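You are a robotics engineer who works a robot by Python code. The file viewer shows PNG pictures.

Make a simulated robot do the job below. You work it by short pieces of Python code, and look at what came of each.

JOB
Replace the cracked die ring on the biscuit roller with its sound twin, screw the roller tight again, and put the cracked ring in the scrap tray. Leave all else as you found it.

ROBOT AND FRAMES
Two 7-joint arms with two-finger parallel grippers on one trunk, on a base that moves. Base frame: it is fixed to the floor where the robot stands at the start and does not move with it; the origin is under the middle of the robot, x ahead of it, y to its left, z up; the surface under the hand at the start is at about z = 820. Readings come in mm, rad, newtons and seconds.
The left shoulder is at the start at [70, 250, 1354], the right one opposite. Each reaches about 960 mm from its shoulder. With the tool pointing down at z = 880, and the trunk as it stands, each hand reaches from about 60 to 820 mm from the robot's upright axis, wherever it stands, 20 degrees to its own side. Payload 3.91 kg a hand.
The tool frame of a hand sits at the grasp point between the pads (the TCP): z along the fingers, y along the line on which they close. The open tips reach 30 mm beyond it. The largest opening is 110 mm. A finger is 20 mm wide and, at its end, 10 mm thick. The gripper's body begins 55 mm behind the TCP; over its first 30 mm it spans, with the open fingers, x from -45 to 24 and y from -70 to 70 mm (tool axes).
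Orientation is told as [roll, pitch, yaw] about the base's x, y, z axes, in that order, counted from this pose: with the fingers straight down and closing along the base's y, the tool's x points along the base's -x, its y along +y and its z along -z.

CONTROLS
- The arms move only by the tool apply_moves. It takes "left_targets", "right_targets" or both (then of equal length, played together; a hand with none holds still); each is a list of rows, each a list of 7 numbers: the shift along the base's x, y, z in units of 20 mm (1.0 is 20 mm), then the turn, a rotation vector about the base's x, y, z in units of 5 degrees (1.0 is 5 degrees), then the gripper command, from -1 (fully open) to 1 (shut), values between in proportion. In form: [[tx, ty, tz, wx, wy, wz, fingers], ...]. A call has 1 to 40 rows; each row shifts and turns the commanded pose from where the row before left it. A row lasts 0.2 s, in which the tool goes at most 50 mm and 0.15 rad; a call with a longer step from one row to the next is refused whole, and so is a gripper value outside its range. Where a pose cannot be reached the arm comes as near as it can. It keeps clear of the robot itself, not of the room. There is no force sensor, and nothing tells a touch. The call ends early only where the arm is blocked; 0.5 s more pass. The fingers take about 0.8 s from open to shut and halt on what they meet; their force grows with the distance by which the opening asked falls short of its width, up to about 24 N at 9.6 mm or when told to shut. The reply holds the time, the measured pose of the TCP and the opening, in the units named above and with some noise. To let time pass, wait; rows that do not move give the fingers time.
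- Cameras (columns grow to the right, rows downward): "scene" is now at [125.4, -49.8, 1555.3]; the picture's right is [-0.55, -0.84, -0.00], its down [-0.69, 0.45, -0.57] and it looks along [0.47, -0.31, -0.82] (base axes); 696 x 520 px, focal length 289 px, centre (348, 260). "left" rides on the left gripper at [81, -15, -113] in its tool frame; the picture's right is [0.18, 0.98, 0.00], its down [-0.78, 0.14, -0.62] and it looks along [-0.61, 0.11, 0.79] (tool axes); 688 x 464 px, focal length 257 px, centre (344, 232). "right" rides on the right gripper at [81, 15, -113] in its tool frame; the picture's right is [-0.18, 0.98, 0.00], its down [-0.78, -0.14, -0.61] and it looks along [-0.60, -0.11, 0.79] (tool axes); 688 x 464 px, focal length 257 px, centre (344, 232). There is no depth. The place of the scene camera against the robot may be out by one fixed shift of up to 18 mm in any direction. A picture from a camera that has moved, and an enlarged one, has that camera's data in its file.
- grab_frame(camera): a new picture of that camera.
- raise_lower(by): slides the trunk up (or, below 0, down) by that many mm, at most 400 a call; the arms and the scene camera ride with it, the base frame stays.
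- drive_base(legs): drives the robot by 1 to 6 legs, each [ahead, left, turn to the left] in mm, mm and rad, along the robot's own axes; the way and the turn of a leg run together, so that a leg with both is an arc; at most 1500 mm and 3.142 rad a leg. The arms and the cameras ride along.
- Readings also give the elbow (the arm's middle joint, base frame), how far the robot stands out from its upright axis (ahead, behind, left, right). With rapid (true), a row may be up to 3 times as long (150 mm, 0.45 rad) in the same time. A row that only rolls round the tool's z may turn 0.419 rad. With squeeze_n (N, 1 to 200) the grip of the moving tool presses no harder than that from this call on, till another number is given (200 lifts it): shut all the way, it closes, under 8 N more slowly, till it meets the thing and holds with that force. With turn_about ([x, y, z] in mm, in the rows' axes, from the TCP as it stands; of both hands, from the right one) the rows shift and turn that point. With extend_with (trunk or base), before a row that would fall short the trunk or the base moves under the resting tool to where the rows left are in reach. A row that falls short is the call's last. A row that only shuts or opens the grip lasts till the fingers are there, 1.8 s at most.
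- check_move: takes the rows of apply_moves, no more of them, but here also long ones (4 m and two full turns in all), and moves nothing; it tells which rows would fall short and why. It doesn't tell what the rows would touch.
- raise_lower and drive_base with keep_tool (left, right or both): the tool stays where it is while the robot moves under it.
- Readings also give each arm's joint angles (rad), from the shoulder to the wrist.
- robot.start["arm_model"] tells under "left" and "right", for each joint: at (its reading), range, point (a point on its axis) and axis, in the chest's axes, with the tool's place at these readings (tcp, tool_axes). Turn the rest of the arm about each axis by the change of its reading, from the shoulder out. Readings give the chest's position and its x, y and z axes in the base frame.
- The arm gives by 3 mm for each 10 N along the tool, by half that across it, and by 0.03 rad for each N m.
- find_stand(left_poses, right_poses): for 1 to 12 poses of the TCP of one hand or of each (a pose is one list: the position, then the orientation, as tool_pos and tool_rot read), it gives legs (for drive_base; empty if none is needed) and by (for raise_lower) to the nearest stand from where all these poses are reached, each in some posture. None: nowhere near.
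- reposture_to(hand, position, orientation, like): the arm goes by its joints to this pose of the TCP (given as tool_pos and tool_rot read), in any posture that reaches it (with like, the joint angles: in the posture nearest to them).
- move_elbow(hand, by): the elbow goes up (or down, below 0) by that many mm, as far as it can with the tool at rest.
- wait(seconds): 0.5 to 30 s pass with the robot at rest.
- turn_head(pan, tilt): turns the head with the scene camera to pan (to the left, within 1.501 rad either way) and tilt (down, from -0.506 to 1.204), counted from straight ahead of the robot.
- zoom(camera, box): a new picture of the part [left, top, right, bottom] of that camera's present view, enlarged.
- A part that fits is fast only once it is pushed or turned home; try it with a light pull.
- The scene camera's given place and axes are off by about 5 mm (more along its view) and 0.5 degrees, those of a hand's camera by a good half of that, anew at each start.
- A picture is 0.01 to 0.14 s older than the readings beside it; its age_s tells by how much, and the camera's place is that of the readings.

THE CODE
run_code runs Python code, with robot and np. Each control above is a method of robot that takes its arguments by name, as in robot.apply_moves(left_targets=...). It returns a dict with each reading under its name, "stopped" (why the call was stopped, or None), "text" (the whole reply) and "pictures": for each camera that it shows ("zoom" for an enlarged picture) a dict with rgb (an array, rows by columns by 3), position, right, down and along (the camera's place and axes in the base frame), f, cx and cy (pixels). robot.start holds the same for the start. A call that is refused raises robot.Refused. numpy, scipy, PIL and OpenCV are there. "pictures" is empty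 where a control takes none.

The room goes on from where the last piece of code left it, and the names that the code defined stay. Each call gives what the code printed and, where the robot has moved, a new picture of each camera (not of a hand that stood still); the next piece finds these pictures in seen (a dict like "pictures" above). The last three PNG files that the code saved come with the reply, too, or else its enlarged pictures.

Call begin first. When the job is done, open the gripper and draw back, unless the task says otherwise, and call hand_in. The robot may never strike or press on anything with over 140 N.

Request:
begin()

```text
The code runs in /workdir/runs/start0.
time_s: 0.0
left_tool_pos: [569.8, -94.2, 1101.8]
left_tool_rot: [0.003, 0.002, -0.001]
left_width: 110.1
left_joint angles: [0.995, -0.059, -0.962, 1.44, 0.834, -2.016, 1.138]
left_elbow: [408.0, 208.2, 1145.9]
right_tool_pos: [397.5, -567.8, 1129.2]
right_tool_rot: [0.003, 0.002, 0.0]
right_width: 110.1
right_joint angles: [-0.119, 2.157, -0.48, 1.993, 1.988, -0.836, 0.147]
right_elbow: [113.9, -589.7, 1564.4]
trunk travel left (down, up): [-789.0, 151.0]
robot x, y, heading: [-0.6, 0.3, 0.003]
stands out: [624.0, 290.0, 313.0, 666.0]
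chest position: [3.9, -4.1, 1352.6]
chest axes: [[1.0, 0.0, -0.0032], [0.0, 1.0, 0.0022], [0.0032, -0.0022, 1.0]]
head pan, tilt: [-0.583, 0.963]
at 0 s; pictures: scene, right, left
```

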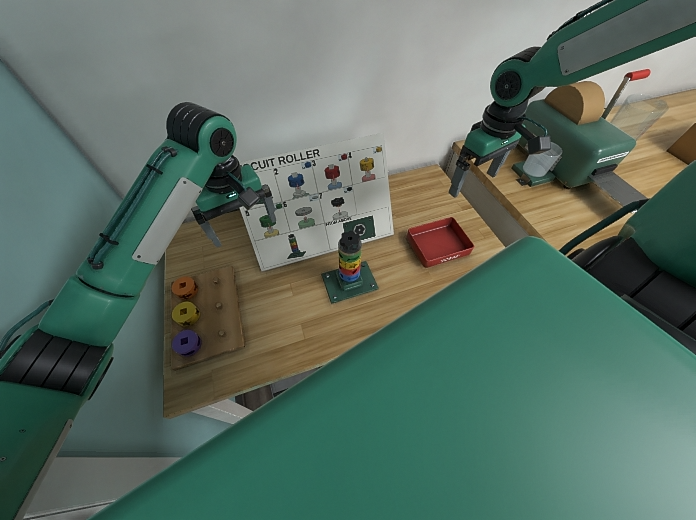

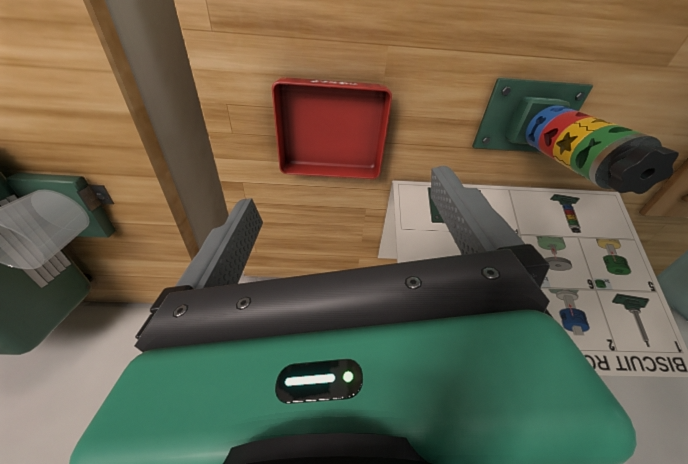

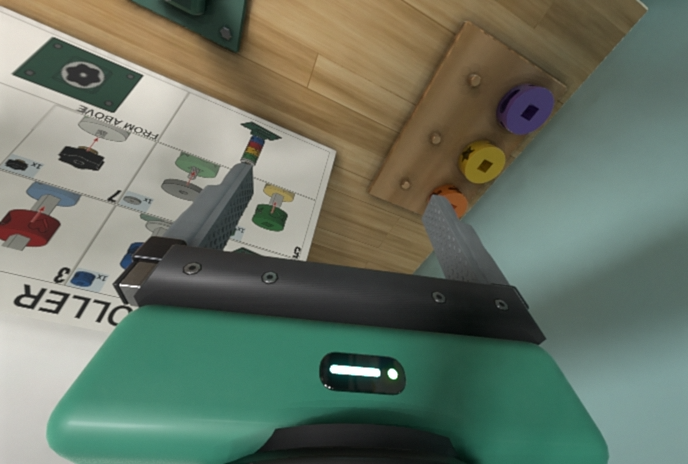

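```python
from PIL import Image
import json
def save(p,name):
    Image.fromarray(np.asarray(p['rgb']).astype(np.uint8)).save(name)
print(robot.start.keys())
print(robot.start['arm_model'])
for k,v in robot.start['pictures'].items(): print(k,{a:b for a,b in v.items() if a!='rgb'})
r=robot.zoom(camera='scene',box=[230,125,410,275]); save(r['pictures']['zoom'],'a.png'); print(r['text'])
r=robot.zoom(camera='scene',box=[300,215,400,310]); save(r['pictures']['zoom'],'b.png')
r=robot.zoom(camera='scene',box=[150,255,270,375]); save(r['pictures']['zoom'],'c.png')
```

```text
dict_keys(['stopped', 'text', 'time_s', 'left_tool_pos', 'left_tool_rot', 'left_width', 'left_joint angles', 'left_elbow', 'right_tool_pos', 'right_tool_rot', 'right_width', 'right_joint angles', 'right_elbow', 'trunk travel left (down, up)', 'robot x, y, heading', 'stands out', 'chest position', 'chest axes', 'head pan, tilt', 'pictures', 'arm_model'])
{'left': {'at': [0.99554, -0.05882, -0.96115, 1.44007, 0.83479, -2.01498, 1.13813], 'range': [[-1.15192, 2.96706], [-0.40143, 2.56563], [-2.56563, 2.56563], [0.03491, 2.51327], [-2.86234, 2.86234], [-2.00713, 2.00713], [-3.00197, 3.00197]], 'point': [[65.6, 177.4, 0.2], [65.6, 253.0, 0.0], [166.3, 245.8, -64.8], [406.7, 212.7, -205.9], [467.3, 116.7, -166.5], [562.0, -89.1, -57.2], [562.3, -89.3, -112.2]], 'axis': [[0.0, -1.0, 0.0022], [0.5414, 0.0019, 0.8408], [-0.8393, 0.06, 0.5403], [-0.4722, -0.573, -0.6698], [-0.3766, 0.8182, -0.4345], [-0.9077, -0.4196, -0.0035], [-0.0053, 0.0033, 1.0]], 'slides': [False, False, False, False, False, False, False], 'tcp': [563.0, -89.7, -247.2], 'tool_axes': [[-1.0, -0.0004, -0.0053], [-0.0004, 1.0, -0.0033], [0.0053, -0.0033, -1.0]]}, 'right': {'at': [-0.11851, 2.15705, -0.47979, 1.99229, 1.98793, -0.83584, 0.14643],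 'range': [[-1.15192, 2.96706], [-0.40143, 2.56563], [-2.56563, 2.56563], [0.03491, 2.51327], [-2.86234, 2.86234], [-2.00713, 2.00713], [-3.00197, 3.00197]], 'point': [[65.6, -171.4, 0.9], [65.6, -247.0, 1.1], [73.2, -346.8, 67.3], [107.8, -584.8, 212.0], [203.1, -589.5, 139.2], [388.7, -562.7, -28.6], [389.1, -562.9, -83.6]], 'axis': [[0.0, -1.0, 0.0022], [-0.9934, 0.0003, 0.115], [0.0636, -0.8318, 0.5514], [0.5435, 0.4923, 0.68], [0.7377, 0.1064, -0.6667], [0.146, -0.9893, 0.0037], [0.0057, -0.0029, -1.0]], 'slides': [False, False, False, False, False, False, False], 'tcp': [389.8, -563.3, -218.6], 'tool_axes': [[-1.0, -0.0001, -0.0057], [0.0, 1.0, -0.0029], [0.0057, -0.0029, -1.0]]}}
scene {'position': array([ 125.4,  -49.8, 1555.3]), 'right': array([-5.501e-01, -8.351e-01, -1.000e-04]), 'down': array([-0.6876,  0.4529, -0.5676]), 'along': array([ 0.474 , -0.3121, -0.8233]), 'f': 289.4, 'cx': 348.0, 'cy': 260.0, 'age_s': 0.088}
right {'position': array([ 316.8, -554. , 1240.5]), 'right': array([0.1782, 0.984 , 0.0019]), 'down': array([ 0.7751, -0.1415,  0.6158]), 'along': array([ 0.6062, -0.1083, -0.7879]), 'f': 257.1, 'cx': 344.0, 'cy': 232.0, 'age_s': 0.097}
left {'position': array([ 490. , -108.4, 1213.5]), 'right': array([-0.1769,  0.9842,  0.003 ]), 'down': array([0.7765, 0.1377, 0.6151]), 'along': array([ 0.6049,  0.1112, -0.7885]), 'f': 257.1, 'cx': 344.0, 'cy': 232.0, 'age_s': 0.086}
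3.47 times; it has an f, cx and cy of its own
at 0 s; pictures: a.png, b.png, c.png
```

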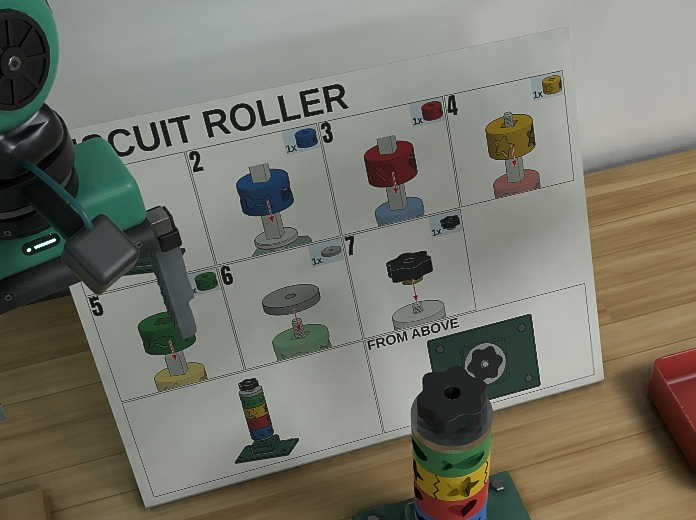

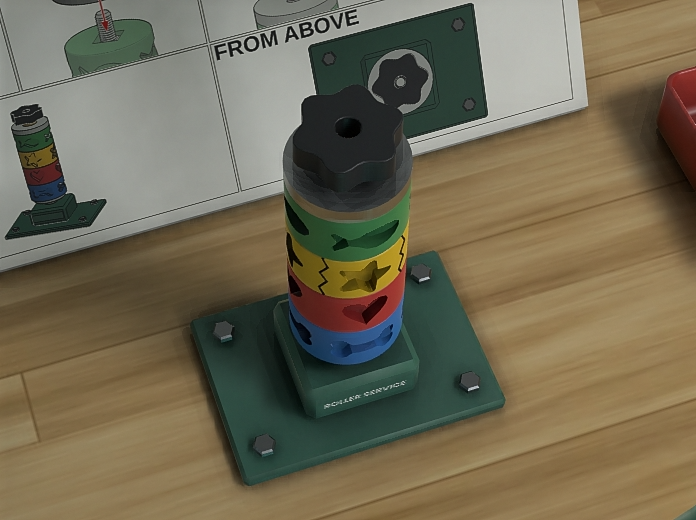

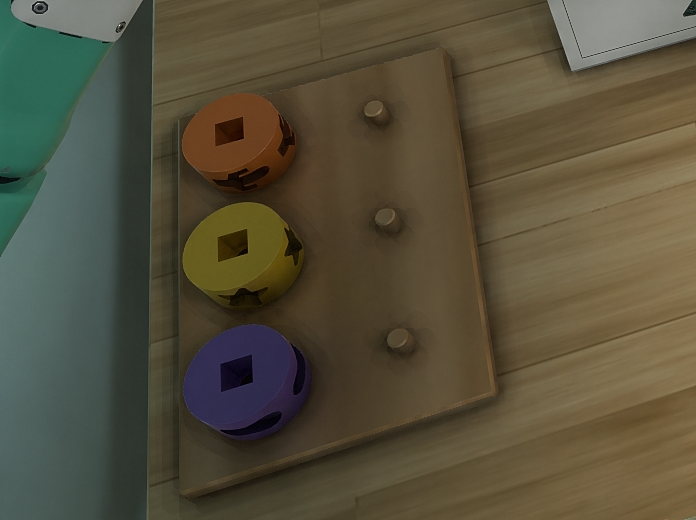

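```python
Z={}
def zoom(cam,box,name):
    r=robot.zoom(camera=cam,box=[int(round(b)) for b in box]); p=r['pictures']['zoom']; save(p,name+'.png'); Z[name]=p; return p
def ray(p,u,v):
    d=np.array(p['along'])+np.array(p['right'])*(u-p['cx'])/p['f']+np.array(p['down'])*(v-p['cy'])/p['f']
    return np.array(p['position'],float),d/np.linalg.norm(d)
def onz(p,u,v,z):
    o,d=ray(p,u,v); return o+d*(z-o[2])/d[2]
def proj(p,X):
    X=np.array(X,float)-p['position']; w=X@p['along']
    return np.stack([p['cx']+p['f']*(X@p['right'])/w,p['cy']+p['f']*(X@p['down'])/w],-1)
def tri(*obs):
    A=np.zeros((3,3));b=np.zeros(3);rs=[]
    for p,u,v in obs:
        o,d=ray(p,u,v);M=np.eye(3)-np.outer(d,d);A+=M;b+=M@o;rs.append((o,M))
    X=np.linalg.solve(A,b)
    return X,[round(float(np.linalg.norm(M@(X-o))),1) for o,M in rs]
np.set_printoptions(precision=3,suppress=True,linewidth=160)
Z['s_roll']=r_=robot.zoom(camera='scene',box=[300,215,400,310])['pictures']['zoom']
zoom('right',[470,60,688,210],'r0')
zoom('left',[360,10,600,230],'l0')
zoom('scene',[320,225,380,295],'s0')
```

```text
at 0 s; pictures: r0.png, l0.png, s0.png
```

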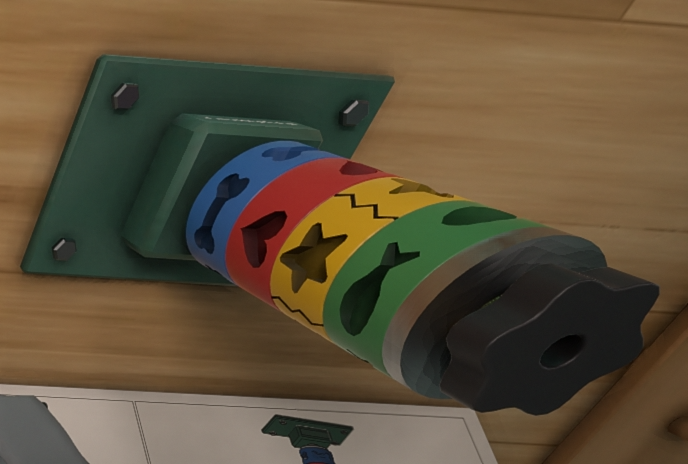

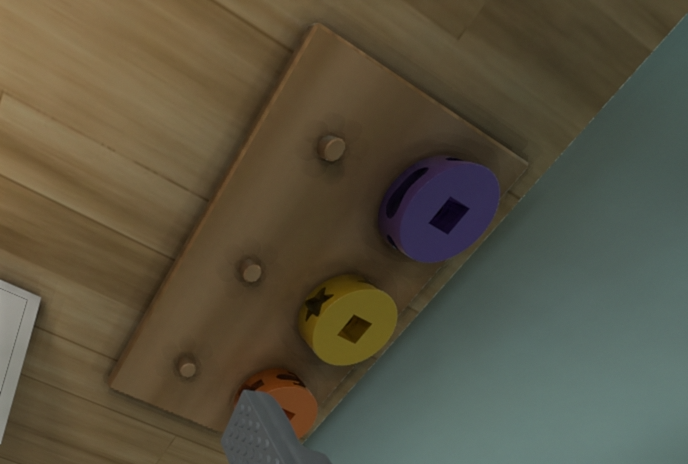

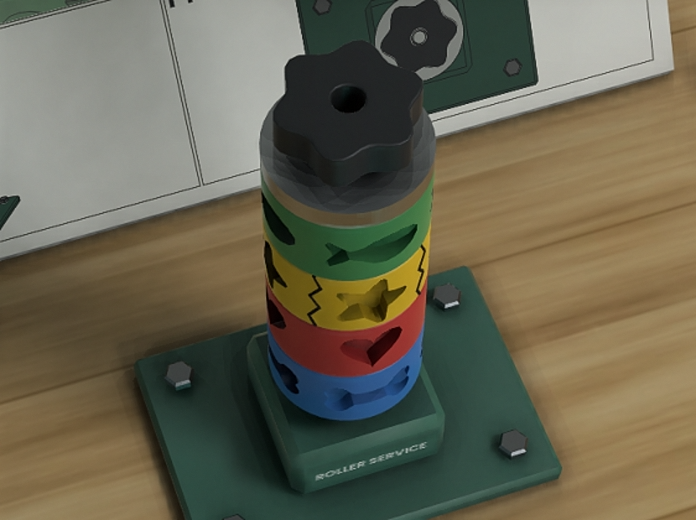

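```python
print('knob',tri((Z['r0'],563,351),(Z['s0'],348,98)))
print('bolt FR',tri((Z['r0'],124,95),(Z['s_roll'],470,380)))
print('bolt FL',tri((Z['r0'],354,112),(Z['s_roll'],264,444)))
print('bolt BR',tri((Z['r0'],63,248),(Z['s_roll'],421,271)))
zoom('scene',[150,255,270,375],'c')
for n,a,b in [('peg near',(333,148),(401,340)),('peg mid',(252,271),(388,217)),('peg far',(188,369),(376,109)),('purple',(449,215),(236,373)),('yellow',(355,329),(232,245))]:
    print(n,tri((Z['l0'],*a),(Z['c'],*b)))
S=robot.start['pictures']
for n,uv in [('tray',(441,243)),('table FL',(165,417)),('table front',(300,372)),('sheet BL',(262,271)),('sheet BR',(394,235)),('table BR',(440,165)),('table R',(500,240))]:
    print(n,onz(S['scene'],*uv,820))
print(onz(S['right'],332,130,820))
```

```text
knob (array([ 477.166, -290.212, 1018.808]), [5.8, 5.8])
bolt FR (array([ 428.739, -336.919,  828.465]), [4.9, 4.9])
bolt FL (array([ 456.911, -227.05 ,  825.738]), [5.4, 5.4])
bolt BR (array([ 497.642, -353.986,  829.411]), [5.8, 5.8])
peg near (array([510.952,  64.202, 854.247]), [7.0, 7.0])
peg mid (array([584.513,  42.79 , 862.201]), [7.6, 7.6])
peg far (array([658.201,  23.309, 866.096]), [8.0, 8.0])
purple (array([532.048, 143.96 , 868.933]), [8.8, 8.8])
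yellow (array([609.017, 124.273, 870.287]), [9.1, 9.1])
tray [ 439.641 -614.841  820.   ]
table FL [417.156 250.303 820.   ]
table front [336.295 -48.612 820.   ]
sheet BL [657.469 -90.464 820.   ]
sheet BR [ 548.908 -509.396  820.   ]
table BR [ 731.223 -888.111  820.   ]
table R [ 343.51  -783.119  820.   ]
[ 435.083 -593.956  820.   ]
at 0 s; pictures: c.png
```

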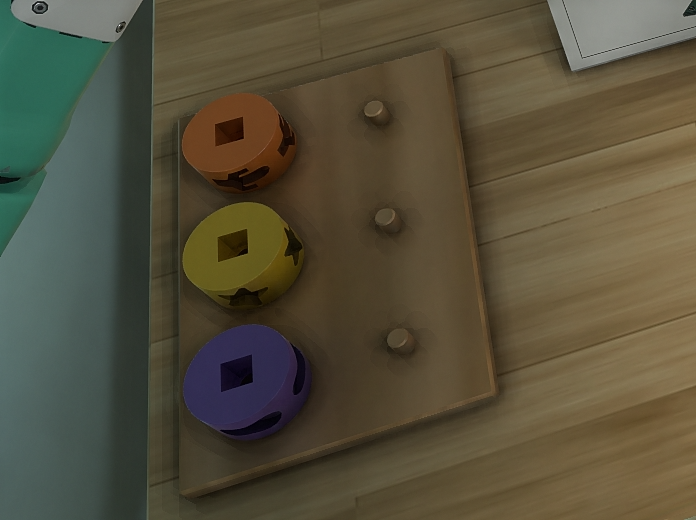

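```python
from scipy.spatial.transform import Rotation as Rot
import cv2
R0=np.diag([-1.,1,-1])
def Rof(rpy): return Rot.from_euler('xyz',rpy).as_matrix()@R0
def rpy_of(R): return Rot.from_matrix(R@R0).as_euler('xyz')
def Ryaw(deg,pitch=0,roll=0): return Rof(np.radians([roll,pitch,deg]))
ST=dict(robot.start)
G={'left':-1.0,'right':-1.0}
def upd(r):
    for k,v in r.items():
        if k not in('pictures',): ST[k]=v
    if r.get('stopped'): print('STOPPED:',r['stopped'])
    return r
def pose(h): return np.array(ST[h+'_tool_pos'],float),Rof(ST[h+'_tool_rot'])
def show(h):
    print(h,np.array(ST[h+'_tool_pos']),'rpy',np.degrees(ST[h+'_tool_rot']).round(2),'w',ST[h+'_width'],'q',np.array(ST[h+'_joint angles']).round(2),'elb',ST[h+'_elbow'],'t',ST['time_s'])
def gw(w): return float(np.clip(1-2*w/110.,-1,1))
def rows_for(d,rv,g,step=30,astep=0.13,n=None):
    d=np.array(d,float);rv=np.array(rv,float)
    if n is None: n=max(1,int(np.ceil(max(np.linalg.norm(d)/step,np.linalg.norm(rv)/astep))))
    return [list(map(float,d/n/20))+list(map(float,np.degrees(rv)/n/5))+[float(g)] for _ in range(n)]
def play(h,rows,**kw):
    r=None
    for i in range(0,len(rows),40):
        r=upd(robot.apply_moves(**{h+'_targets':rows[i:i+40]},**kw))
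        if r.get('stopped'): print(r['text']);break
    return r
def rel(h,d=(0,0,0),rv=(0,0,0),step=30,astep=0.13,**kw):
    return play(h,rows_for(d,rv,G[h],step,astep),**kw)
def delta(h,p=None,R=None):
    p0,Rc=pose(h)
    d=np.zeros(3) if p is None else np.array(p,float)-p0
    rv=np.zeros(3) if R is None else Rot.from_matrix(R@Rc.T).as_rotvec()
    return d,rv
def goto(h,p=None,R=None,step=30,astep=0.13,**kw):
    d,rv=delta(h,p,R); return rel(h,d,rv,step,astep,**kw)
def chk(h,p=None,R=None):
    d,rv=delta(h,p,R); r=robot.check_move(**{h+'_targets':rows_for(d,rv,G[h],40,0.14)}); print(r['text'])
def grip(h,g,n=1,**kw):
    G[h]=g; return play(h,[[0,0,0,0,0,0,float(g)]]*n,**kw)
for uv in [(60,485),(160,485)]: print('left wall floor',onz(S['scene'],*uv,0))
r=upd(robot.turn_head(pan=0.5,tilt=0.7)); save(r['pictures']['scene'],'h1.png'); Z['h1']=r['pictures']['scene']
print(r['text'])
r=upd(robot.turn_head(pan=-0.3,tilt=0.8)); 
chk('left',[500,110,1150],Ryaw(-15))
```

```text
left wall floor [ 724.215 1021.606    0.   ]
left wall floor [490.407 666.661   0.   ]
Traceback (most recent call last):
  File "code4", line 43, in <module>
    r=upd(robot.turn_head(pan=0.5,tilt=0.7)); save(r['pictures']['scene'],'h1.png'); Z['h1']=r['pictures']['scene']
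                                                   ~~~~~~~~~~~~~^^^^^^^^^
KeyError: 'scene'
at 2 s; pictures: scene
```

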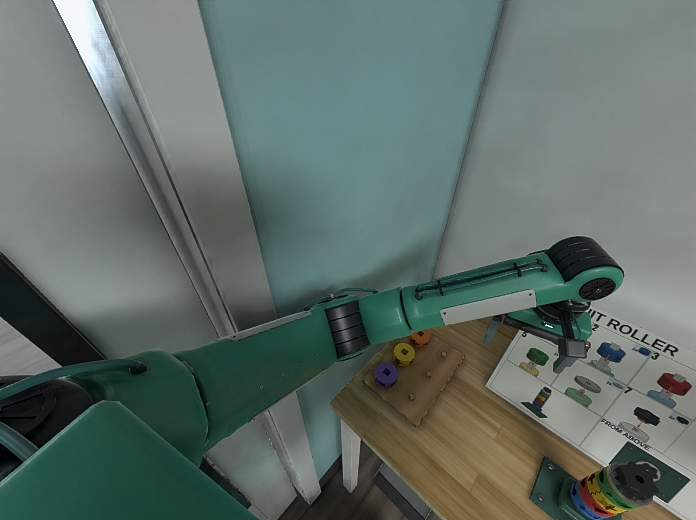

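```python
def grab(cam,name=None,sv=True):
    r=robot.grab_frame(camera=cam); p=r['pictures'][cam]
    if name:
        Z[name]=p
        if sv: save(p,name+'.png')
    return p
p=seen['scene']
for uv in [(320,482),(340,458),(310,503)]: print('wall floor',onz(p,*uv,0))
print('table corner',onz(p,331,403,820), onz(p,433,285,820))
r=upd(robot.turn_head(pan=-0.3,tilt=0.85)); print(r['text'])
chk('left',[500,60,1150],Ryaw(-15))
```

```text
wall floor [382.616 322.348   0.   ]
wall floor [503.988 289.65    0.   ]
wall floor [301.372 320.36    0.   ]
table corner [411.08  242.898 820.   ] [953.541 132.455 820.   ]
time_s: 3.2
left_tool_pos: [569.9, -94.1, 1101.6]
left_tool_rot: [0.003, 0.002, -0.001]
left_width: 110.1
left_joint angles: [0.997, -0.059, -0.962, 1.438, 0.834, -2.016, 1.138]
left_elbow: [410.8, 209.8, 1146.2]
right_tool_pos: [397.2, -567.9, 1128.9]
right_tool_rot: [0.005, 0.004, 0.0]
right_width: 110.1
right_joint angles: [-0.119, 2.155, -0.48, 1.991, 1.988, -0.836, 0.145]
right_elbow: [112.5, -588.4, 1565.1]
trunk travel left (down, up): [-789.0, 151.0]
robot x, y, heading: [-0.6, 0.3, 0.003]
stands out: [624.0, 290.0, 313.0, 667.0]
chest position: [3.9, -4.1, 1352.6]
chest axes: [[1.0, 0.0, -0.0033], [0.0, 1.0, 0.0022], [0.0033, -0.0022, 1.0]]
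head pan, tilt: [-0.298, 0.85]
every row is in reach
at 3 s; pictures: scene
```

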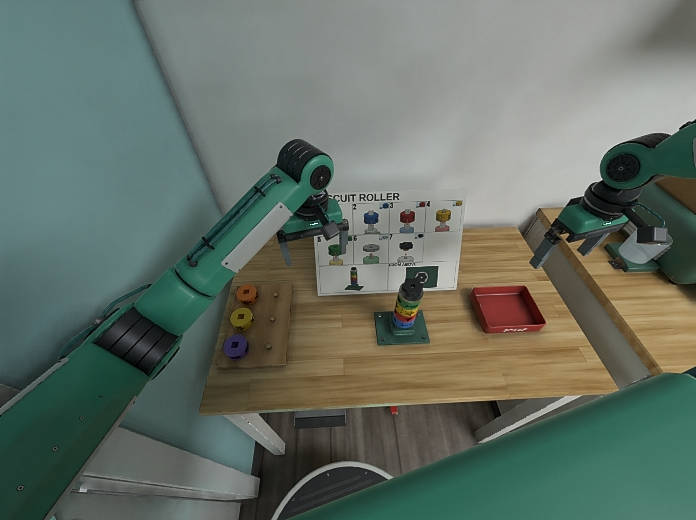

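```python
import time
U=np.array([0.966,-0.258,0]);SS=np.array([0.258,0.966,0])
def us(p): p=np.array(p,float); return np.array([p@U,p@SS,p[2]])
def xy(u,s,z): return u*U+s*SS+np.array([0,0,z])
AM=robot.start['arm_model']
def fk(h,q):
    m=AM[h];T=np.eye(4);pts=[]
    for i in range(7):
        pt=np.array(m['point'][i]);ax=np.array(m['axis'][i]);ax=ax/np.linalg.norm(ax)
        pts.append((T@np.r_[pt,1])[:3])
        Rm=Rot.from_rotvec(ax*(q[i]-m['at'][i])).as_matrix();A=np.eye(4);A[:3,:3]=Rm;A[:3,3]=pt-Rm@pt;T=T@A
    C=np.array(ST['chest axes']).T;c=np.array(ST['chest position'])
    tcp=(T@np.r_[m['tcp'],1])[:3];Rt=T[:3,:3]@np.array(m['tool_axes']).T
    return C@tcp+c,C@Rt,np.array([C@p+c for p in pts])
for i in range(4):
    rel('left',[-8,25,-5],[0,0,np.radians(-3.75)]); show('left'); e=us(ST['left_elbow']);print(e)
    if e[1]>330: break
```

```text
STOPPED: stopped in row 1 (left hand): the arm was blocked; the commanded pose is now the measured one
time_s: 4.0
left_tool_pos: [563.3, -90.4, 1099.7]
left_tool_rot: [-0.002, -0.001, -0.027]
left_width: 110.1
left_joint angles: [1.0, -0.024, -0.984, 1.475, 0.874, -2.0, 1.136]
left_elbow: [409.7, 223.9, 1148.7]
right_tool_pos: [396.8, -570.0, 1127.4]
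right_tool_rot: [0.005, 0.004, 0.0]
right_width: 110.1
right_joint angles: [-0.122, 2.159, -0.475, 1.995, 1.988, -0.836, 0.15]
right_elbow: [112.2, -588.0, 1564.5]
left joints allow a turn about the tool's z of: [4.189, -1.745]
trunk travel left (down, up): [-788.0, 152.0]
robot x, y, heading: [-0.6, 0.2, 0.003]
stands out: [617.0, 290.0, 312.0, 670.0]
chest position: [4.0, -6.7, 1353.6]
chest axes: [[1.0, -0.0002, -0.0023], [0.0002, 1.0, 0.005], [0.0023, -0.005, 1.0]]
head pan, tilt: [-0.3, 0.85]
stopped in row 1 (left hand): the arm was blocked; the commanded pose is now the measured one
left [ 563.3  -90.4 1099.7] rpy [-0.11 -0.06 -1.55] w 110.1 q [ 1.   -0.02 -0.98  1.48  0.87 -2.    1.14] elb [409.7, 223.9, 1148.7] t 4.0
[ 338.004  321.99  1148.7  ]
STOPPED: stopped in row 1 (left hand): the arm was blocked; the commanded pose is now the measured one
time_s: 5.5
left_tool_pos: [559.5, -102.8, 1100.1]
left_tool_rot: [-0.009, 0.006, -0.035]
left_width: 110.1
left_joint angles: [1.004, -0.054, -0.997, 1.459, 0.876, -1.995, 1.148]
left_elbow: [412.7, 212.2, 1148.7]
right_tool_pos: [396.3, -569.9, 1128.7]
right_tool_rot: [0.005, 0.004, 0.0]
right_width: 110.1
right_joint angles: [-0.117, 2.155, -0.482, 1.991, 1.99, -0.838, 0.145]
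right_elbow: [113.0, -589.2, 1562.8]
left joints allow a turn about the tool's z of: [4.189, -1.745]
trunk travel left (down, up): [-788.0, 152.0]
robot x, y, heading: [-0.6, 0.4, 0.003]
stands out: [612.0, 290.0, 312.0, 668.0]
chest position: [3.4, -4.7, 1353.3]
chest axes: [[1.0, 0.0002, -0.0031], [-0.0002, 1.0, 0.0031], [0.0031, -0.0031, 1.0]]
head pan, tilt: [-0.3, 0.85]
stopped in row 1 (left hand): the arm was blocked; the commanded pose is now the measured one
left [ 559.5 -102.8 1100.1] rpy [-0.52  0.34 -2.01] w 110.1 q [ 1.   -0.05 -1.    1.46  0.88 -2.    1.15] elb [412.7, 212.2, 1148.7] t 5.5
[ 343.921  311.462 1148.7  ]
STOPPED: stopped in row 1 (left hand): the arm was blocked; the commanded pose is now the measured one
time_s: 7.2
left_tool_pos: [541.0, -100.4, 1103.4]
left_tool_rot: [-0.037, 0.004, -0.1]
left_width: 110.1
left_joint angles: [0.995, -0.017, -1.0, 1.539, 0.92, -1.991, 1.129]
left_elbow: [411.1, 228.3, 1144.5]
right_tool_pos: [396.5, -569.2, 1127.8]
right_tool_rot: [0.005, 0.001, 0.001]
right_width: 110.1
right_joint angles: [-0.122, 2.164, -0.468, 1.998, 1.99, -0.841, 0.157]
right_elbow: [114.3, -589.6, 1561.9]
left joints allow a turn about the tool's z of: [4.189, -1.745]
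trunk travel left (down, up): [-786.0, 154.0]
robot x, y, heading: [-0.5, 0.1, 0.005]
stands out: [593.0, 290.0, 309.0, 673.0]
chest position: [1.0, -9.8, 1349.9]
chest axes: [[1.0, 0.002, -0.0006], [-0.002, 1.0, 0.0075], [0.0006, -0.0075, 1.0]]
head pan, tilt: [-0.3, 0.85]
stopped in row 1 (left hand): the arm was blocked; the commanded pose is now the measured one
left [ 541.  -100.4 1103.4] rpy [-2.12  0.23 -5.73] w 110.1 q [ 1.   -0.02 -1.    1.54  0.92 -1.99  1.13] elb [411.1, 228.3, 1144.5] t 7.2
[ 338.221  326.602 1144.5  ]
STOPPED: stopped in row 1 (left hand): the arm was blocked; the commanded pose is now the measured one
time_s: 8.0
left_tool_pos: [540.1, -102.9, 1102.8]
left_tool_rot: [-0.036, 0.01, -0.106]
left_width: 110.1
left_joint angles: [0.998, -0.026, -1.009, 1.532, 0.925, -1.991, 1.131]
left_elbow: [412.7, 223.2, 1144.7]
right_tool_pos: [396.1, -568.7, 1129.2]
right_tool_rot: [0.003, 0.001, 0.001]
right_width: 110.1
right_joint angles: [-0.119, 2.159, -0.473, 1.993, 1.991, -0.843, 0.148]
right_elbow: [116.2, -589.5, 1561.5]
left joints allow a turn about the tool's z of: [4.189, -1.745]
trunk travel left (down, up): [-786.0, 154.0]
robot x, y, heading: [-0.3, -0.1, 0.005]
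stands out: [592.0, 290.0, 312.0, 669.0]
chest position: [2.8, -6.2, 1352.4]
chest axes: [[1.0, 0.0014, -0.0014], [-0.0014, 1.0, 0.0043], [0.0014, -0.0043, 1.0]]
head pan, tilt: [-0.3, 0.85]
stopped in row 1 (left hand): the arm was blocked; the commanded pose is now the measured one
left [ 540.1 -102.9 1102.8] rpy [-2.06  0.57 -6.07] w 110.1 q [ 1.   -0.03 -1.01  1.53  0.92 -1.99  1.13] elb [412.7, 223.2, 1144.7] t 8.0
[ 341.083  322.088 1144.7  ]
at 8 s; pictures: scene, left
```

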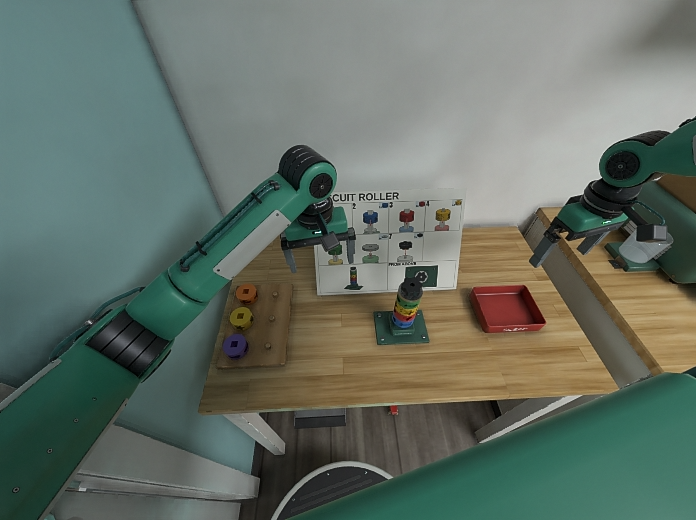

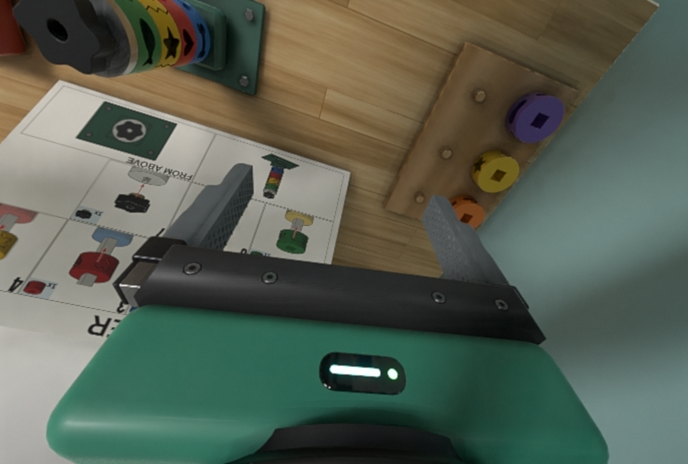

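```python
class Stop(Exception): pass
def play(h,rows,**kw):
    r=None
    for i in range(0,len(rows),40):
        r=upd(robot.apply_moves(**{h+'_targets':rows[i:i+40]},**kw))
        if r.get('stopped'): show(h); raise Stop(r['stopped'])
    return r
goto('left',[565,-125,1100],Ryaw(-3),step=12); show('left'); print(us(ST['left_elbow']),ST['chest position'],ST['chest axes'])
upd(robot.turn_head(pan=-1.4,tilt=0.7)); grab('scene','h2')
upd(robot.turn_head(pan=-0.5,tilt=1.2)); grab('scene','h3')
```

```text
left [ 565.4 -124.7 1100.6] rpy [ 0.    0.29 -2.86] w 110.1 q [ 1.09 -0.07 -1.09  1.39  0.96 -1.92  1.17] elb [427.2, 202.2, 1174.2] t 9.0
[ 360.508  305.543 1174.2  ] [5.7, -4.7, 1350.4] [[1.0, 0.001, -0.0035], [-0.001, 1.0, 0.0024], [0.0035, -0.0024, 1.0]]
at 12 s; pictures: scene, left, h2.png, h3.png
```

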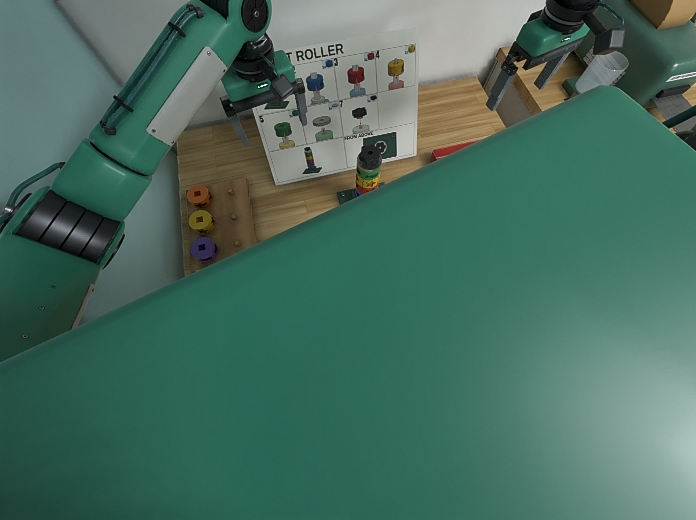

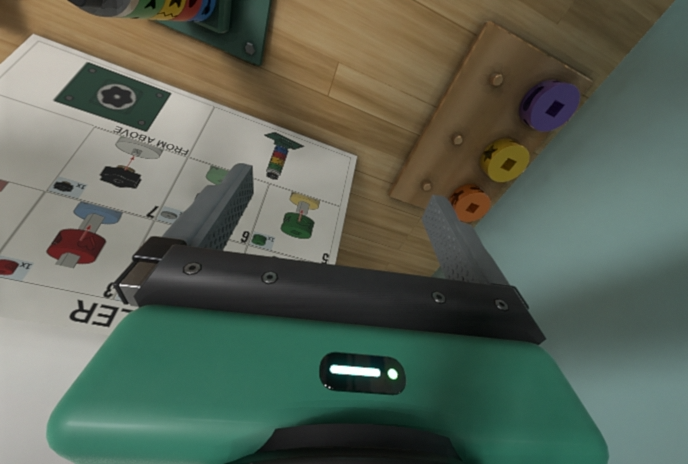

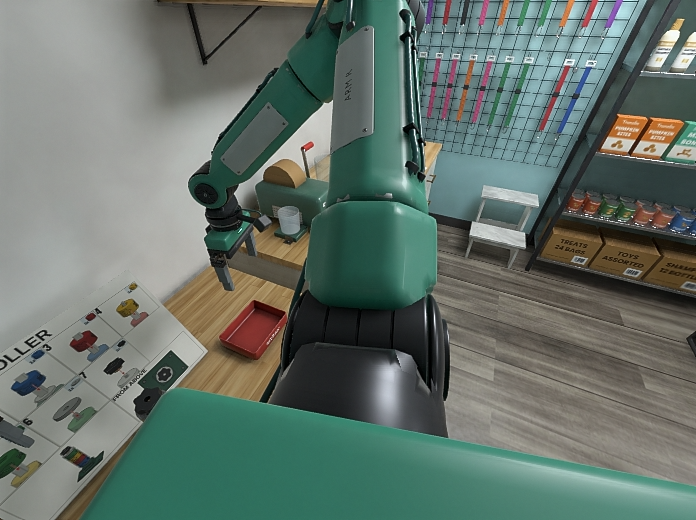

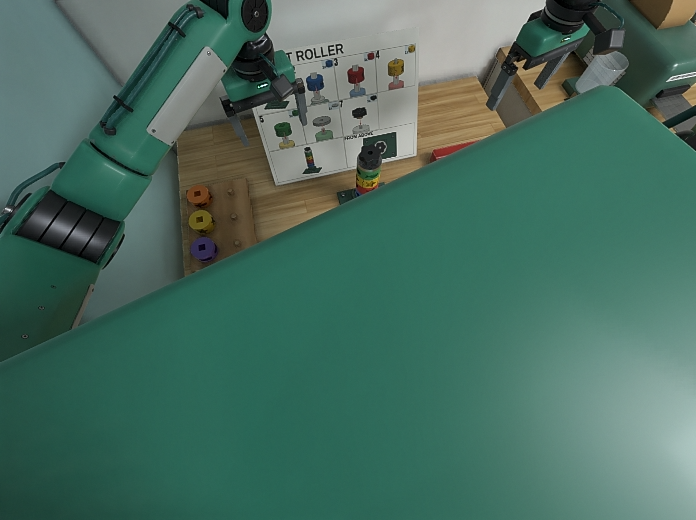

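```python
X,e=tri((S['scene'],522,181),(S['right'],100,197)); print('clamp',X,us(X),e)
X,e=tri((S['scene'],541,162),(S['right'],25,230)); print('cup',X,us(X),e)
for z in (880,900,920): print(us(onz(S['right'],90,0,z)),us(onz(S['right'],190,260,z)),us(onz(S['scene'],455,143,z)),us(onz(S['scene'],540,236,z)))
upd(robot.turn_head(pan=-0.6,tilt=0.8)); p=grab('scene','h2')
```

```text
clamp [ 421.715 -883.785  959.943] [ 635.393 -744.934  959.943] [1.9, 1.9]
cup [  453.708 -1035.588   949.482] [ 705.464 -883.321  949.482] [2.5, 2.5]
[ 445.125 -718.643  880.   ] [ 822.46  -722.182  880.   ] [ 972.465 -737.931  880.   ] [ 476.353 -737.884  880.   ]
[ 445.338 -703.93   900.   ] [ 801.739 -707.272  900.   ] [ 947.633 -716.543  900.   ] [ 466.214 -716.497  900.   ]
[ 445.551 -689.216  920.   ] [ 781.017 -692.362  920.   ] [ 922.8   -695.155  920.   ] [ 456.074 -695.11   920.   ]
at 14 s; pictures: scene, h2.png
```

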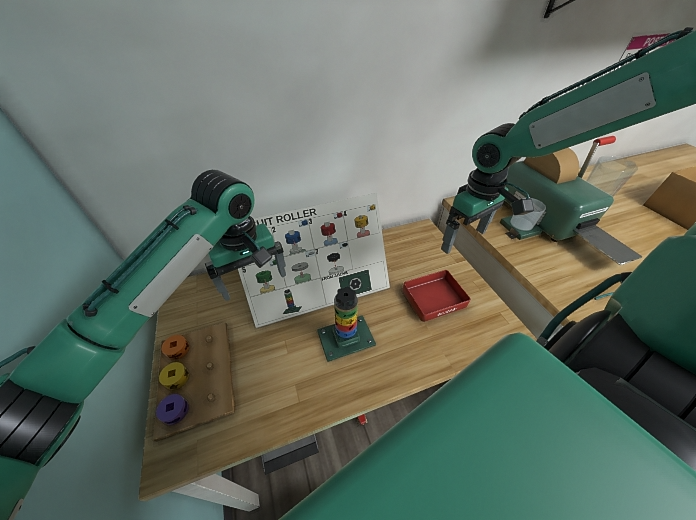

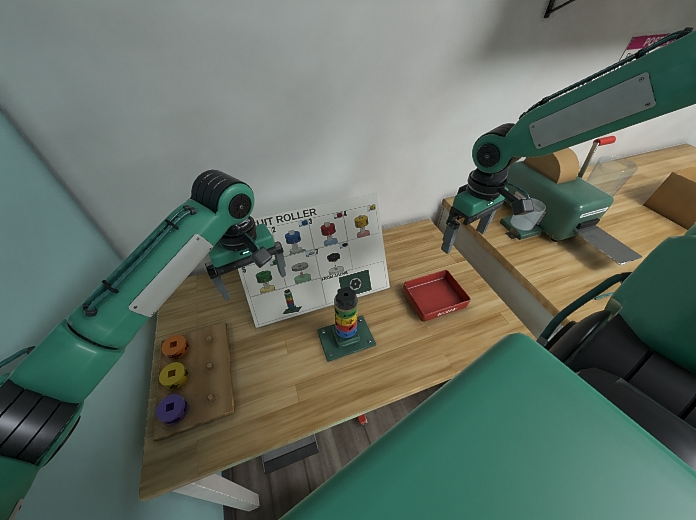

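```python
r=upd(robot.raise_lower(by=50))
d=-280*SS-8*U
r=upd(robot.drive_base(legs=[[float(d[0]),float(d[1]),0.0]])); print(r['text'])
upd(robot.turn_head(pan=0,tilt=0.85))
print(us(ST['left_elbow']))
```

```text
time_s: 16.7
left_tool_pos: [486.1, -394.0, 1150.9]
left_tool_rot: [0.002, -0.003, -0.047]
left_width: 110.1
left_joint angles: [1.1, -0.059, -1.098, 1.395, 0.979, -1.915, 1.18]
left_elbow: [350.7, -63.3, 1226.6]
right_tool_pos: [318.1, -840.2, 1177.1]
right_tool_rot: [0.005, 0.001, 0.003]
right_width: 110.1
right_joint angles: [-0.11, 2.164, -0.476, 1.998, 1.995, -0.845, 0.148]
right_elbow: [34.0, -858.6, 1609.3]
trunk travel left (down, up): [-834.0, 106.0]
robot x, y, heading: [-82.9, -270.7, 0.002]
stands out: [615.0, 290.0, 306.0, 671.0]
chest position: [-77.5, -280.0, 1398.2]
chest axes: [[1.0, 0.0031, -0.0022], [-0.0031, 1.0, 0.0061], [0.0022, -0.0061, 1.0]]
head pan, tilt: [-0.6, 0.799]
[ 355.011   29.307 1227.9  ]
at 18 s; pictures: scene, right, left
```

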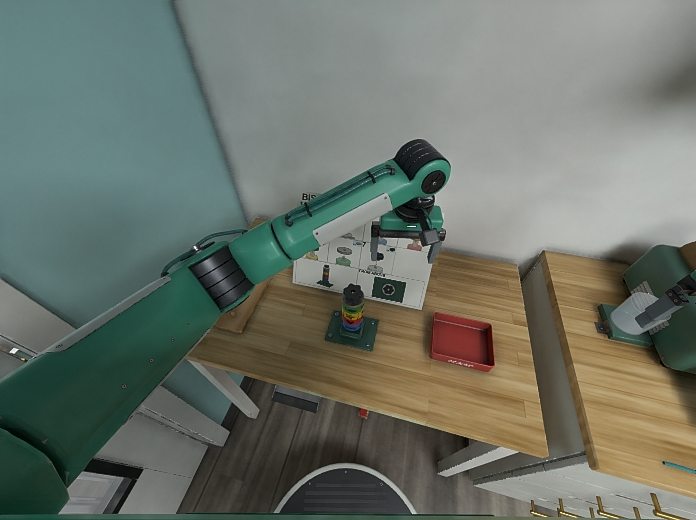

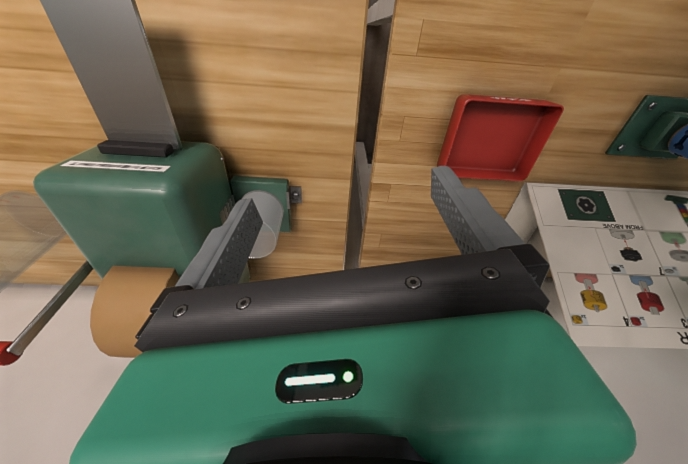

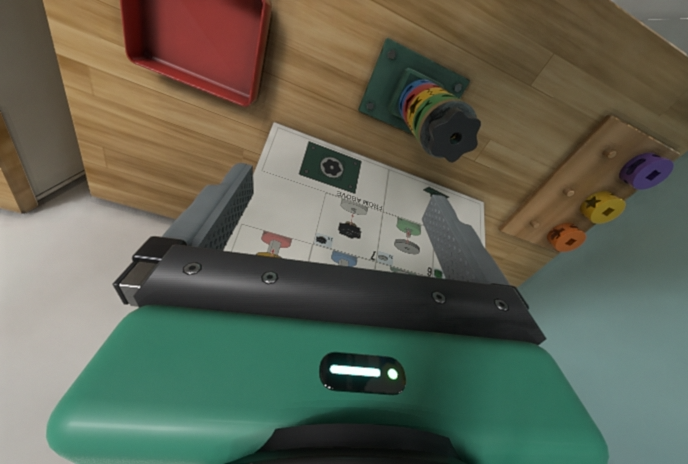

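```python
V={'left':[],'right':[]}
def wait(s=0.5): return upd(robot.wait(seconds=s))
def view(h,name=None,sv=False):
    wait(0.5); r=robot.grab_frame(camera=h); p=r['pictures'][h]; p['hand']=h
    p['tp'],p['tR']=pose(h); V[h].append(p)
    if name:
        Z[name]=p
        if sv: save(p,name+'.png')
    return p
def montage(ps,name,cols=2,scale=1):
    ims=[np.asarray(p['rgb'] if isinstance(p,dict) else p).astype(np.uint8) for p in ps]
    H=max(i.shape[0] for i in ims);W=max(i.shape[1] for i in ims)
    M=np.zeros((H*((len(ims)+cols-1)//cols),W*cols,3),np.uint8)
    for k,i in enumerate(ims): M[(k//cols)*H:(k//cols)*H+i.shape[0],(k%cols)*W:(k%cols)*W+i.shape[1]]=i
    if scale!=1: M=cv2.resize(M,None,fx=scale,fy=scale,interpolation=cv2.INTER_AREA)
    Image.fromarray(M).save(name+'.png')
def lsafe():
    e=us(ST['left_elbow'])
    if e[1]>270: raise Stop('left elbow near wall %s'%e)
view('left')
for p_,y_ in [([480,-290,1130],-15),([480,-290,1090],-60),([480,-290,1110],-110),([480,-290,1110],-160),([470,-200,1120],-80),([420,-270,1090],-15),([480,-290,1110],40),([480,-290,1110],80)]:
    goto('left',p_,Ryaw(y_),step=25); view('left'); show('left'); lsafe()
montage(V['left'],'m',3,0.66)
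print(robot.grab_frame(camera='left').keys())
```

```text
left [ 477.1 -287.4 1131.2] rpy [  0.06  -0.06 -14.9 ] w 110.1 q [ 1.16  0.24 -1.25  1.63  1.18 -1.79  1.02] elb [352.1, 57.1, 1248.6] t 21.2
left [ 480.3 -289.  1090.1] rpy [ -0.29   0.29 -60.05] w 110.1 q [ 1.18  0.25 -1.38  1.59  1.2  -1.67  0.23] elb [355.1, 58.0, 1255.9] t 23.5
left [ 482.  -291.4 1110.6] rpy [   0.23   -0.29 -110.12] w 110.1 q [ 1.27  0.26 -1.44  1.61  1.28 -1.62 -0.61] elb [362.9, 62.1, 1287.0] t 25.9
left [ 478.1 -291.1 1109.9] rpy [  -0.06   -0.06 -159.8 ] w 110.1 q [ 1.32  0.27 -1.5   1.61  1.32 -1.58 -1.46] elb [363.4, 66.4, 1302.1] t 28.9
left [ 471.8 -199.  1119.4] rpy [ -0.06  -0.06 -80.21] w 110.1 q [ 1.23  0.48 -1.37  1.78  1.28 -1.66 -0.15] elb [336.8, 144.9, 1282.3] t 32.1
left [ 418.4 -269.5 1087.9] rpy [  0.4    0.11 -15.13] w 110.1 q [ 1.08  0.32 -1.32  1.81  1.13 -1.76  1.12] elb [330.5, 88.1, 1222.3] t 34.8
left [ 481.  -292.2 1112.2] rpy [ 0.17 -0.06 40.11] w 110.1 q [ 1.12  0.22 -1.24  1.6   1.12 -1.78  1.95] elb [349.6, 48.4, 1234.2] t 37.4
left [ 480.3 -288.5 1109.1] rpy [-0.4  -0.11 79.98] w 110.1 q [ 1.1   0.23 -1.22  1.62  1.1  -1.8   2.64] elb [340.0, 50.2, 1225.8] t 39.4
dict_keys(['stopped', 'text', 'taken', 'pictures'])
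at 39 s; pictures: scene, left, m.png
```

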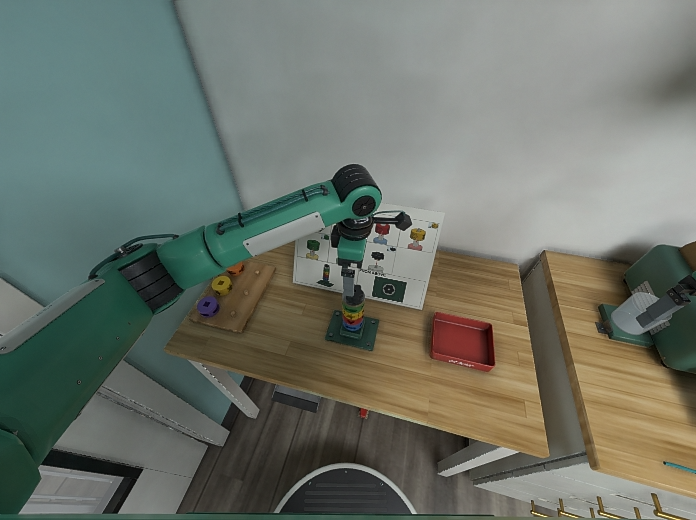

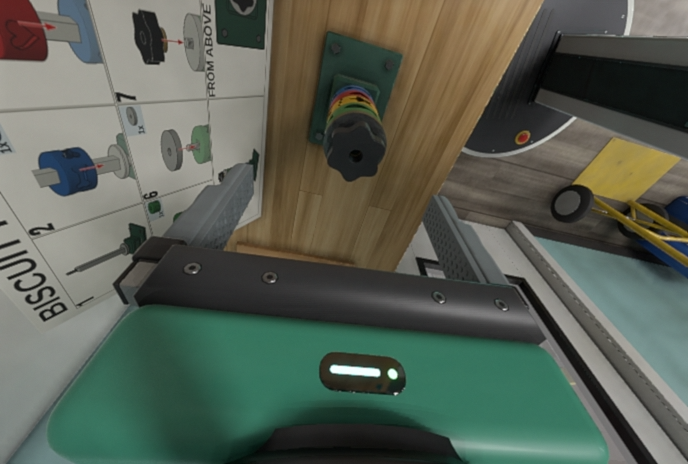

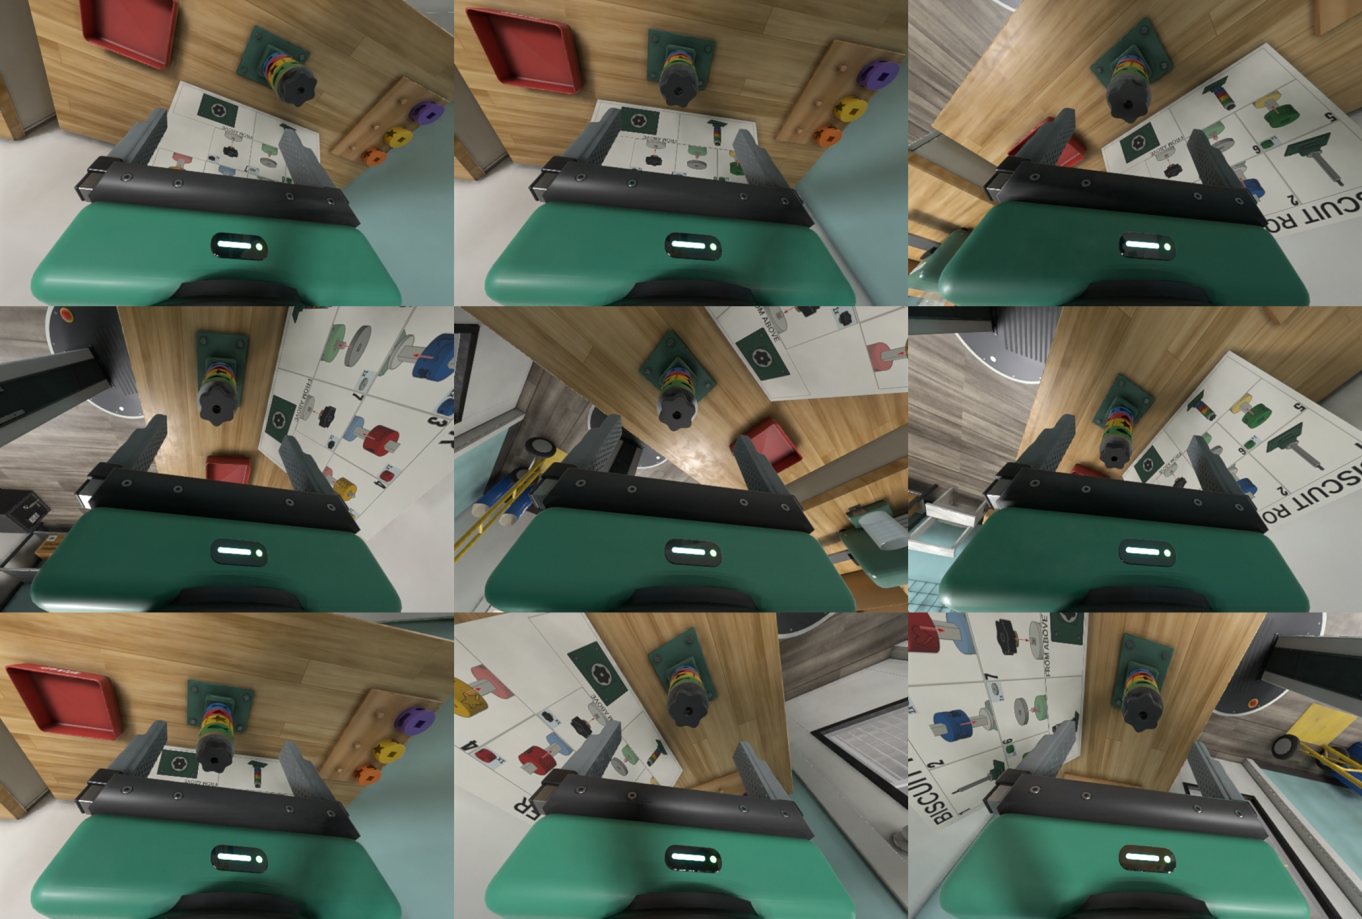

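```python
from scipy.optimize import least_squares
def camR(p): return np.stack([p['right'],p['down'],p['along']],1)
for p in V['left']:
    print(p['tR'].T@(p['position']-p['tp']), Rot.from_matrix(p['tR'].T@camR(p)).as_rotvec(degrees=True))
def gmask(h):
    m=np.full((464,688),255,np.uint8)
    poly=np.array([[40,464],[40,410],[105,300],[112,275],[135,232],[170,228],[210,178],[240,155],[260,160],[255,250],[428,268],[415,195],[445,188],[520,275],[555,335],[615,430],[615,464]])
    if h=='right': poly=poly*[-1,1]+[688,0]
    cv2.fillPoly(m,[poly.astype(np.int32)],0); return m
sift=cv2.SIFT_create(nfeatures=5000,contrastThreshold=0.012)
def feats(p):
    if 'kp' in p: return
    g=cv2.cvtColor(np.asarray(p['rgb']).astype(np.uint8),cv2.COLOR_RGB2GRAY)
    g2=cv2.resize(g,None,fx=2,fy=2,interpolation=cv2.INTER_CUBIC)
    m=cv2.resize(gmask(p['hand']),None,fx=2,fy=2,interpolation=cv2.INTER_NEAREST)
    k,d=sift.detectAndCompute(g2,m)
    p['kp']=(np.array([a.pt for a in k])-0.25+0.5)/2; p['des']=d   # pixel-edge coordinates
def dirs(p,uv,f=None,k1=0):
    f=f or p['f']; x=(uv-[p['cx'],p['cy']])/f; x=x*(1+k1*(x**2).sum(1,keepdims=True)); return np.c_[x,np.ones(len(x))]
def epi(o1,d1,o2,d2):
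    b=o2-o1; d1=d1/np.linalg.norm(d1,axis=1,keepdims=True); d2=d2/np.linalg.norm(d2,axis=1,keepdims=True)
    n1=np.cross(b,d1); n2=np.cross(b,d2); e=(n1*d2).sum(1)
    return 257*e/np.sqrt((n1**2).sum(1)+(n2**2).sum(1))
def matches(views):
    M=[];bf=cv2.BFMatcher()
    for p in views: feats(p)
    for i,a in enumerate(views):
        for j,b in enumerate(views):
            if j<=i: continue
            mm=bf.knnMatch(a['des'],b['des'],k=2); mm=[m for m,n in mm if m.distance<0.72*n.distance]
            if not mm: continue
            ua=a['kp'][[m.queryIdx for m in mm]];ub=b['kp'][[m.trainIdx for m in mm]]
            e=epi(a['position'],dirs(a,ua)@camR(a).T,b['position'],dirs(b,ub)@camR(b).T)
            ok=np.abs(e)<6
            if ok.sum()>=5: M.append((i,j,ua[ok],ub[ok]))
    return M
ML=matches(V['left']); print([(i,j,len(a)) for i,j,a,b in ML])
def calib(views,M,intr=False,sp=0.4,sr=0.0012):
    n=len(views)
    def cams(x):
        dR=Rot.from_rotvec(x[3:6]/1000).as_matrix();out=[]
        for k,p in enumerate(views):
            R=camR(p);y=x[8+6*k:14+6*k]
            out.append((p['position']+R@x[:3]+y[:3],Rot.from_rotvec(y[3:]/1000).as_matrix()@R@dR))
        return out
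    def res(x):
        C=cams(x);f=257.1+x[6];k1=x[7]/100;r=[]
        for i,j,a,b in M:
            e=epi(C[i][0],dirs(views[i],a,f,k1)@C[i][1].T,C[j][0],dirs(views[j],b,f,k1)@C[j][1].T)/0.3
            r.append(np.sign(e)*np.sqrt(np.log1p(e**2)))
        y=x[8:].reshape(n,6)
        r+= [(y[:,:3]/sp).ravel(),(y[:,3:]/(sr*1000)).ravel(),x[:3]/3,x[3:6]/5,x[6:8]/(3 if intr else 0.001)]
        return np.concatenate(r)
    s=least_squares(res,np.zeros(8+6*n),x_scale=1.0,max_nfev=100)
    cov=np.linalg.inv(s.jac.T@s.jac)
    print('x',s.x[:8],'sd',np.sqrt(np.diag(cov))[:8],'cost',s.cost,'med',np.median(np.abs(s.fun)))
    print(s.x[8:].reshape(n,6))
    return s.x,cams(s.x)
xL,CL=calib(V['left'],ML,True)
xL,CL=calib(V['left'],ML,False)
```

```text
[  82.039  -13.622 -114.124] [-31.621 -26.231  76.703]
[  80.023  -14.893 -113.095] [-31.619 -26.479  76.719]
[  78.834  -15.816 -111.93 ] [-31.73  -26.268  76.524]
[  80.495  -15.51  -112.667] [-31.555 -26.397  76.706]
[  82.066  -14.946 -112.667] [-31.476 -26.359  76.524]
[  80.367  -15.456 -111.965] [-31.532 -26.309  76.672]
[  79.465  -13.796 -112.441] [-31.472 -26.279  76.561]
[  80.134  -14.84  -111.125] [-31.493 -26.351  76.617]
[  80.414  -12.801 -113.374] [-31.696 -26.444  76.511]
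[(0, 1, 199), (0, 2, 56), (0, 3, 71), (0, 4, 49), (0, 5, 33), (0, 6, 117), (0, 7, 93), (0, 8, 37), (1, 2, 93), (1, 3, 53), (1, 4, 38), (1, 5, 66), (1, 6, 203), (1, 7, 78), (1, 8, 49), (2, 3, 114), (2, 4, 63), (2, 5, 360), (2, 6, 54), (2, 7, 72), (2, 8, 69), (3, 4, 93), (3, 5, 83), (3, 6, 20), (3, 7, 101), (3, 8, 109), (4, 5, 17), (4, 6, 19), (4, 7, 76), (4, 8, 68), (5, 6, 50), (5, 7, 41), (5, 8, 56), (6, 7, 51), (6, 8, 32), (7, 8, 124)]
x [ 0.167 -0.429 -0.166 -3.803  0.778  2.34   0.72  -0.126] sd [0.311 1.874 2.364 0.784 1.699 2.195 0.433 0.097] cost 1304.0108607801153 med 0.47960891164218106
[[ 0.242 -0.586 -0.947 -0.936 -1.958  0.634]
 [ 0.02   0.194 -0.544  0.37   0.554  1.   ]
 [-0.064  0.861  0.404 -0.031  1.055 -0.424]
 [ 0.051  0.128  0.302 -0.528 -0.63   0.652]
 [-0.854 -0.336  0.236  0.209  0.392 -0.674]
 [ 0.333  0.051 -0.115 -0.063 -0.375  1.421]
 [-0.166 -0.192  0.555 -0.414 -0.296 -1.405]
 [ 0.113  0.476  0.695  1.05   1.494 -0.282]
 [ 0.325 -0.595 -0.585 -1.369 -0.307 -1.003]]
x [ 0.127 -0.208  0.042 -4.302  0.856  2.27   0.    -0.   ] sd [0.31  1.869 2.362 0.671 1.699 2.195 0.001 0.001] cost 1304.9272495822809 med 0.4775969066199698
[[ 0.234 -0.529 -0.987 -1.35  -2.15   0.373]
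 [ 0.003  0.218 -0.59   0.33   0.404  1.031]
 [-0.118  0.755  0.364  0.175  0.88  -0.333]
 [ 0.11   0.096  0.355 -0.585 -0.443  0.537]
 [-0.843 -0.339  0.3    0.084  0.499 -0.815]
 [ 0.318  0.082 -0.068  0.217 -0.339  1.323]
 [-0.208 -0.165  0.487 -0.403 -0.158 -1.308]
 [ 0.172  0.455  0.707  1.147  1.649 -0.059]
 [ 0.332 -0.574 -0.568 -1.392 -0.231 -0.826]]
at 39 s; pictures: none, as the robot has not moved
```

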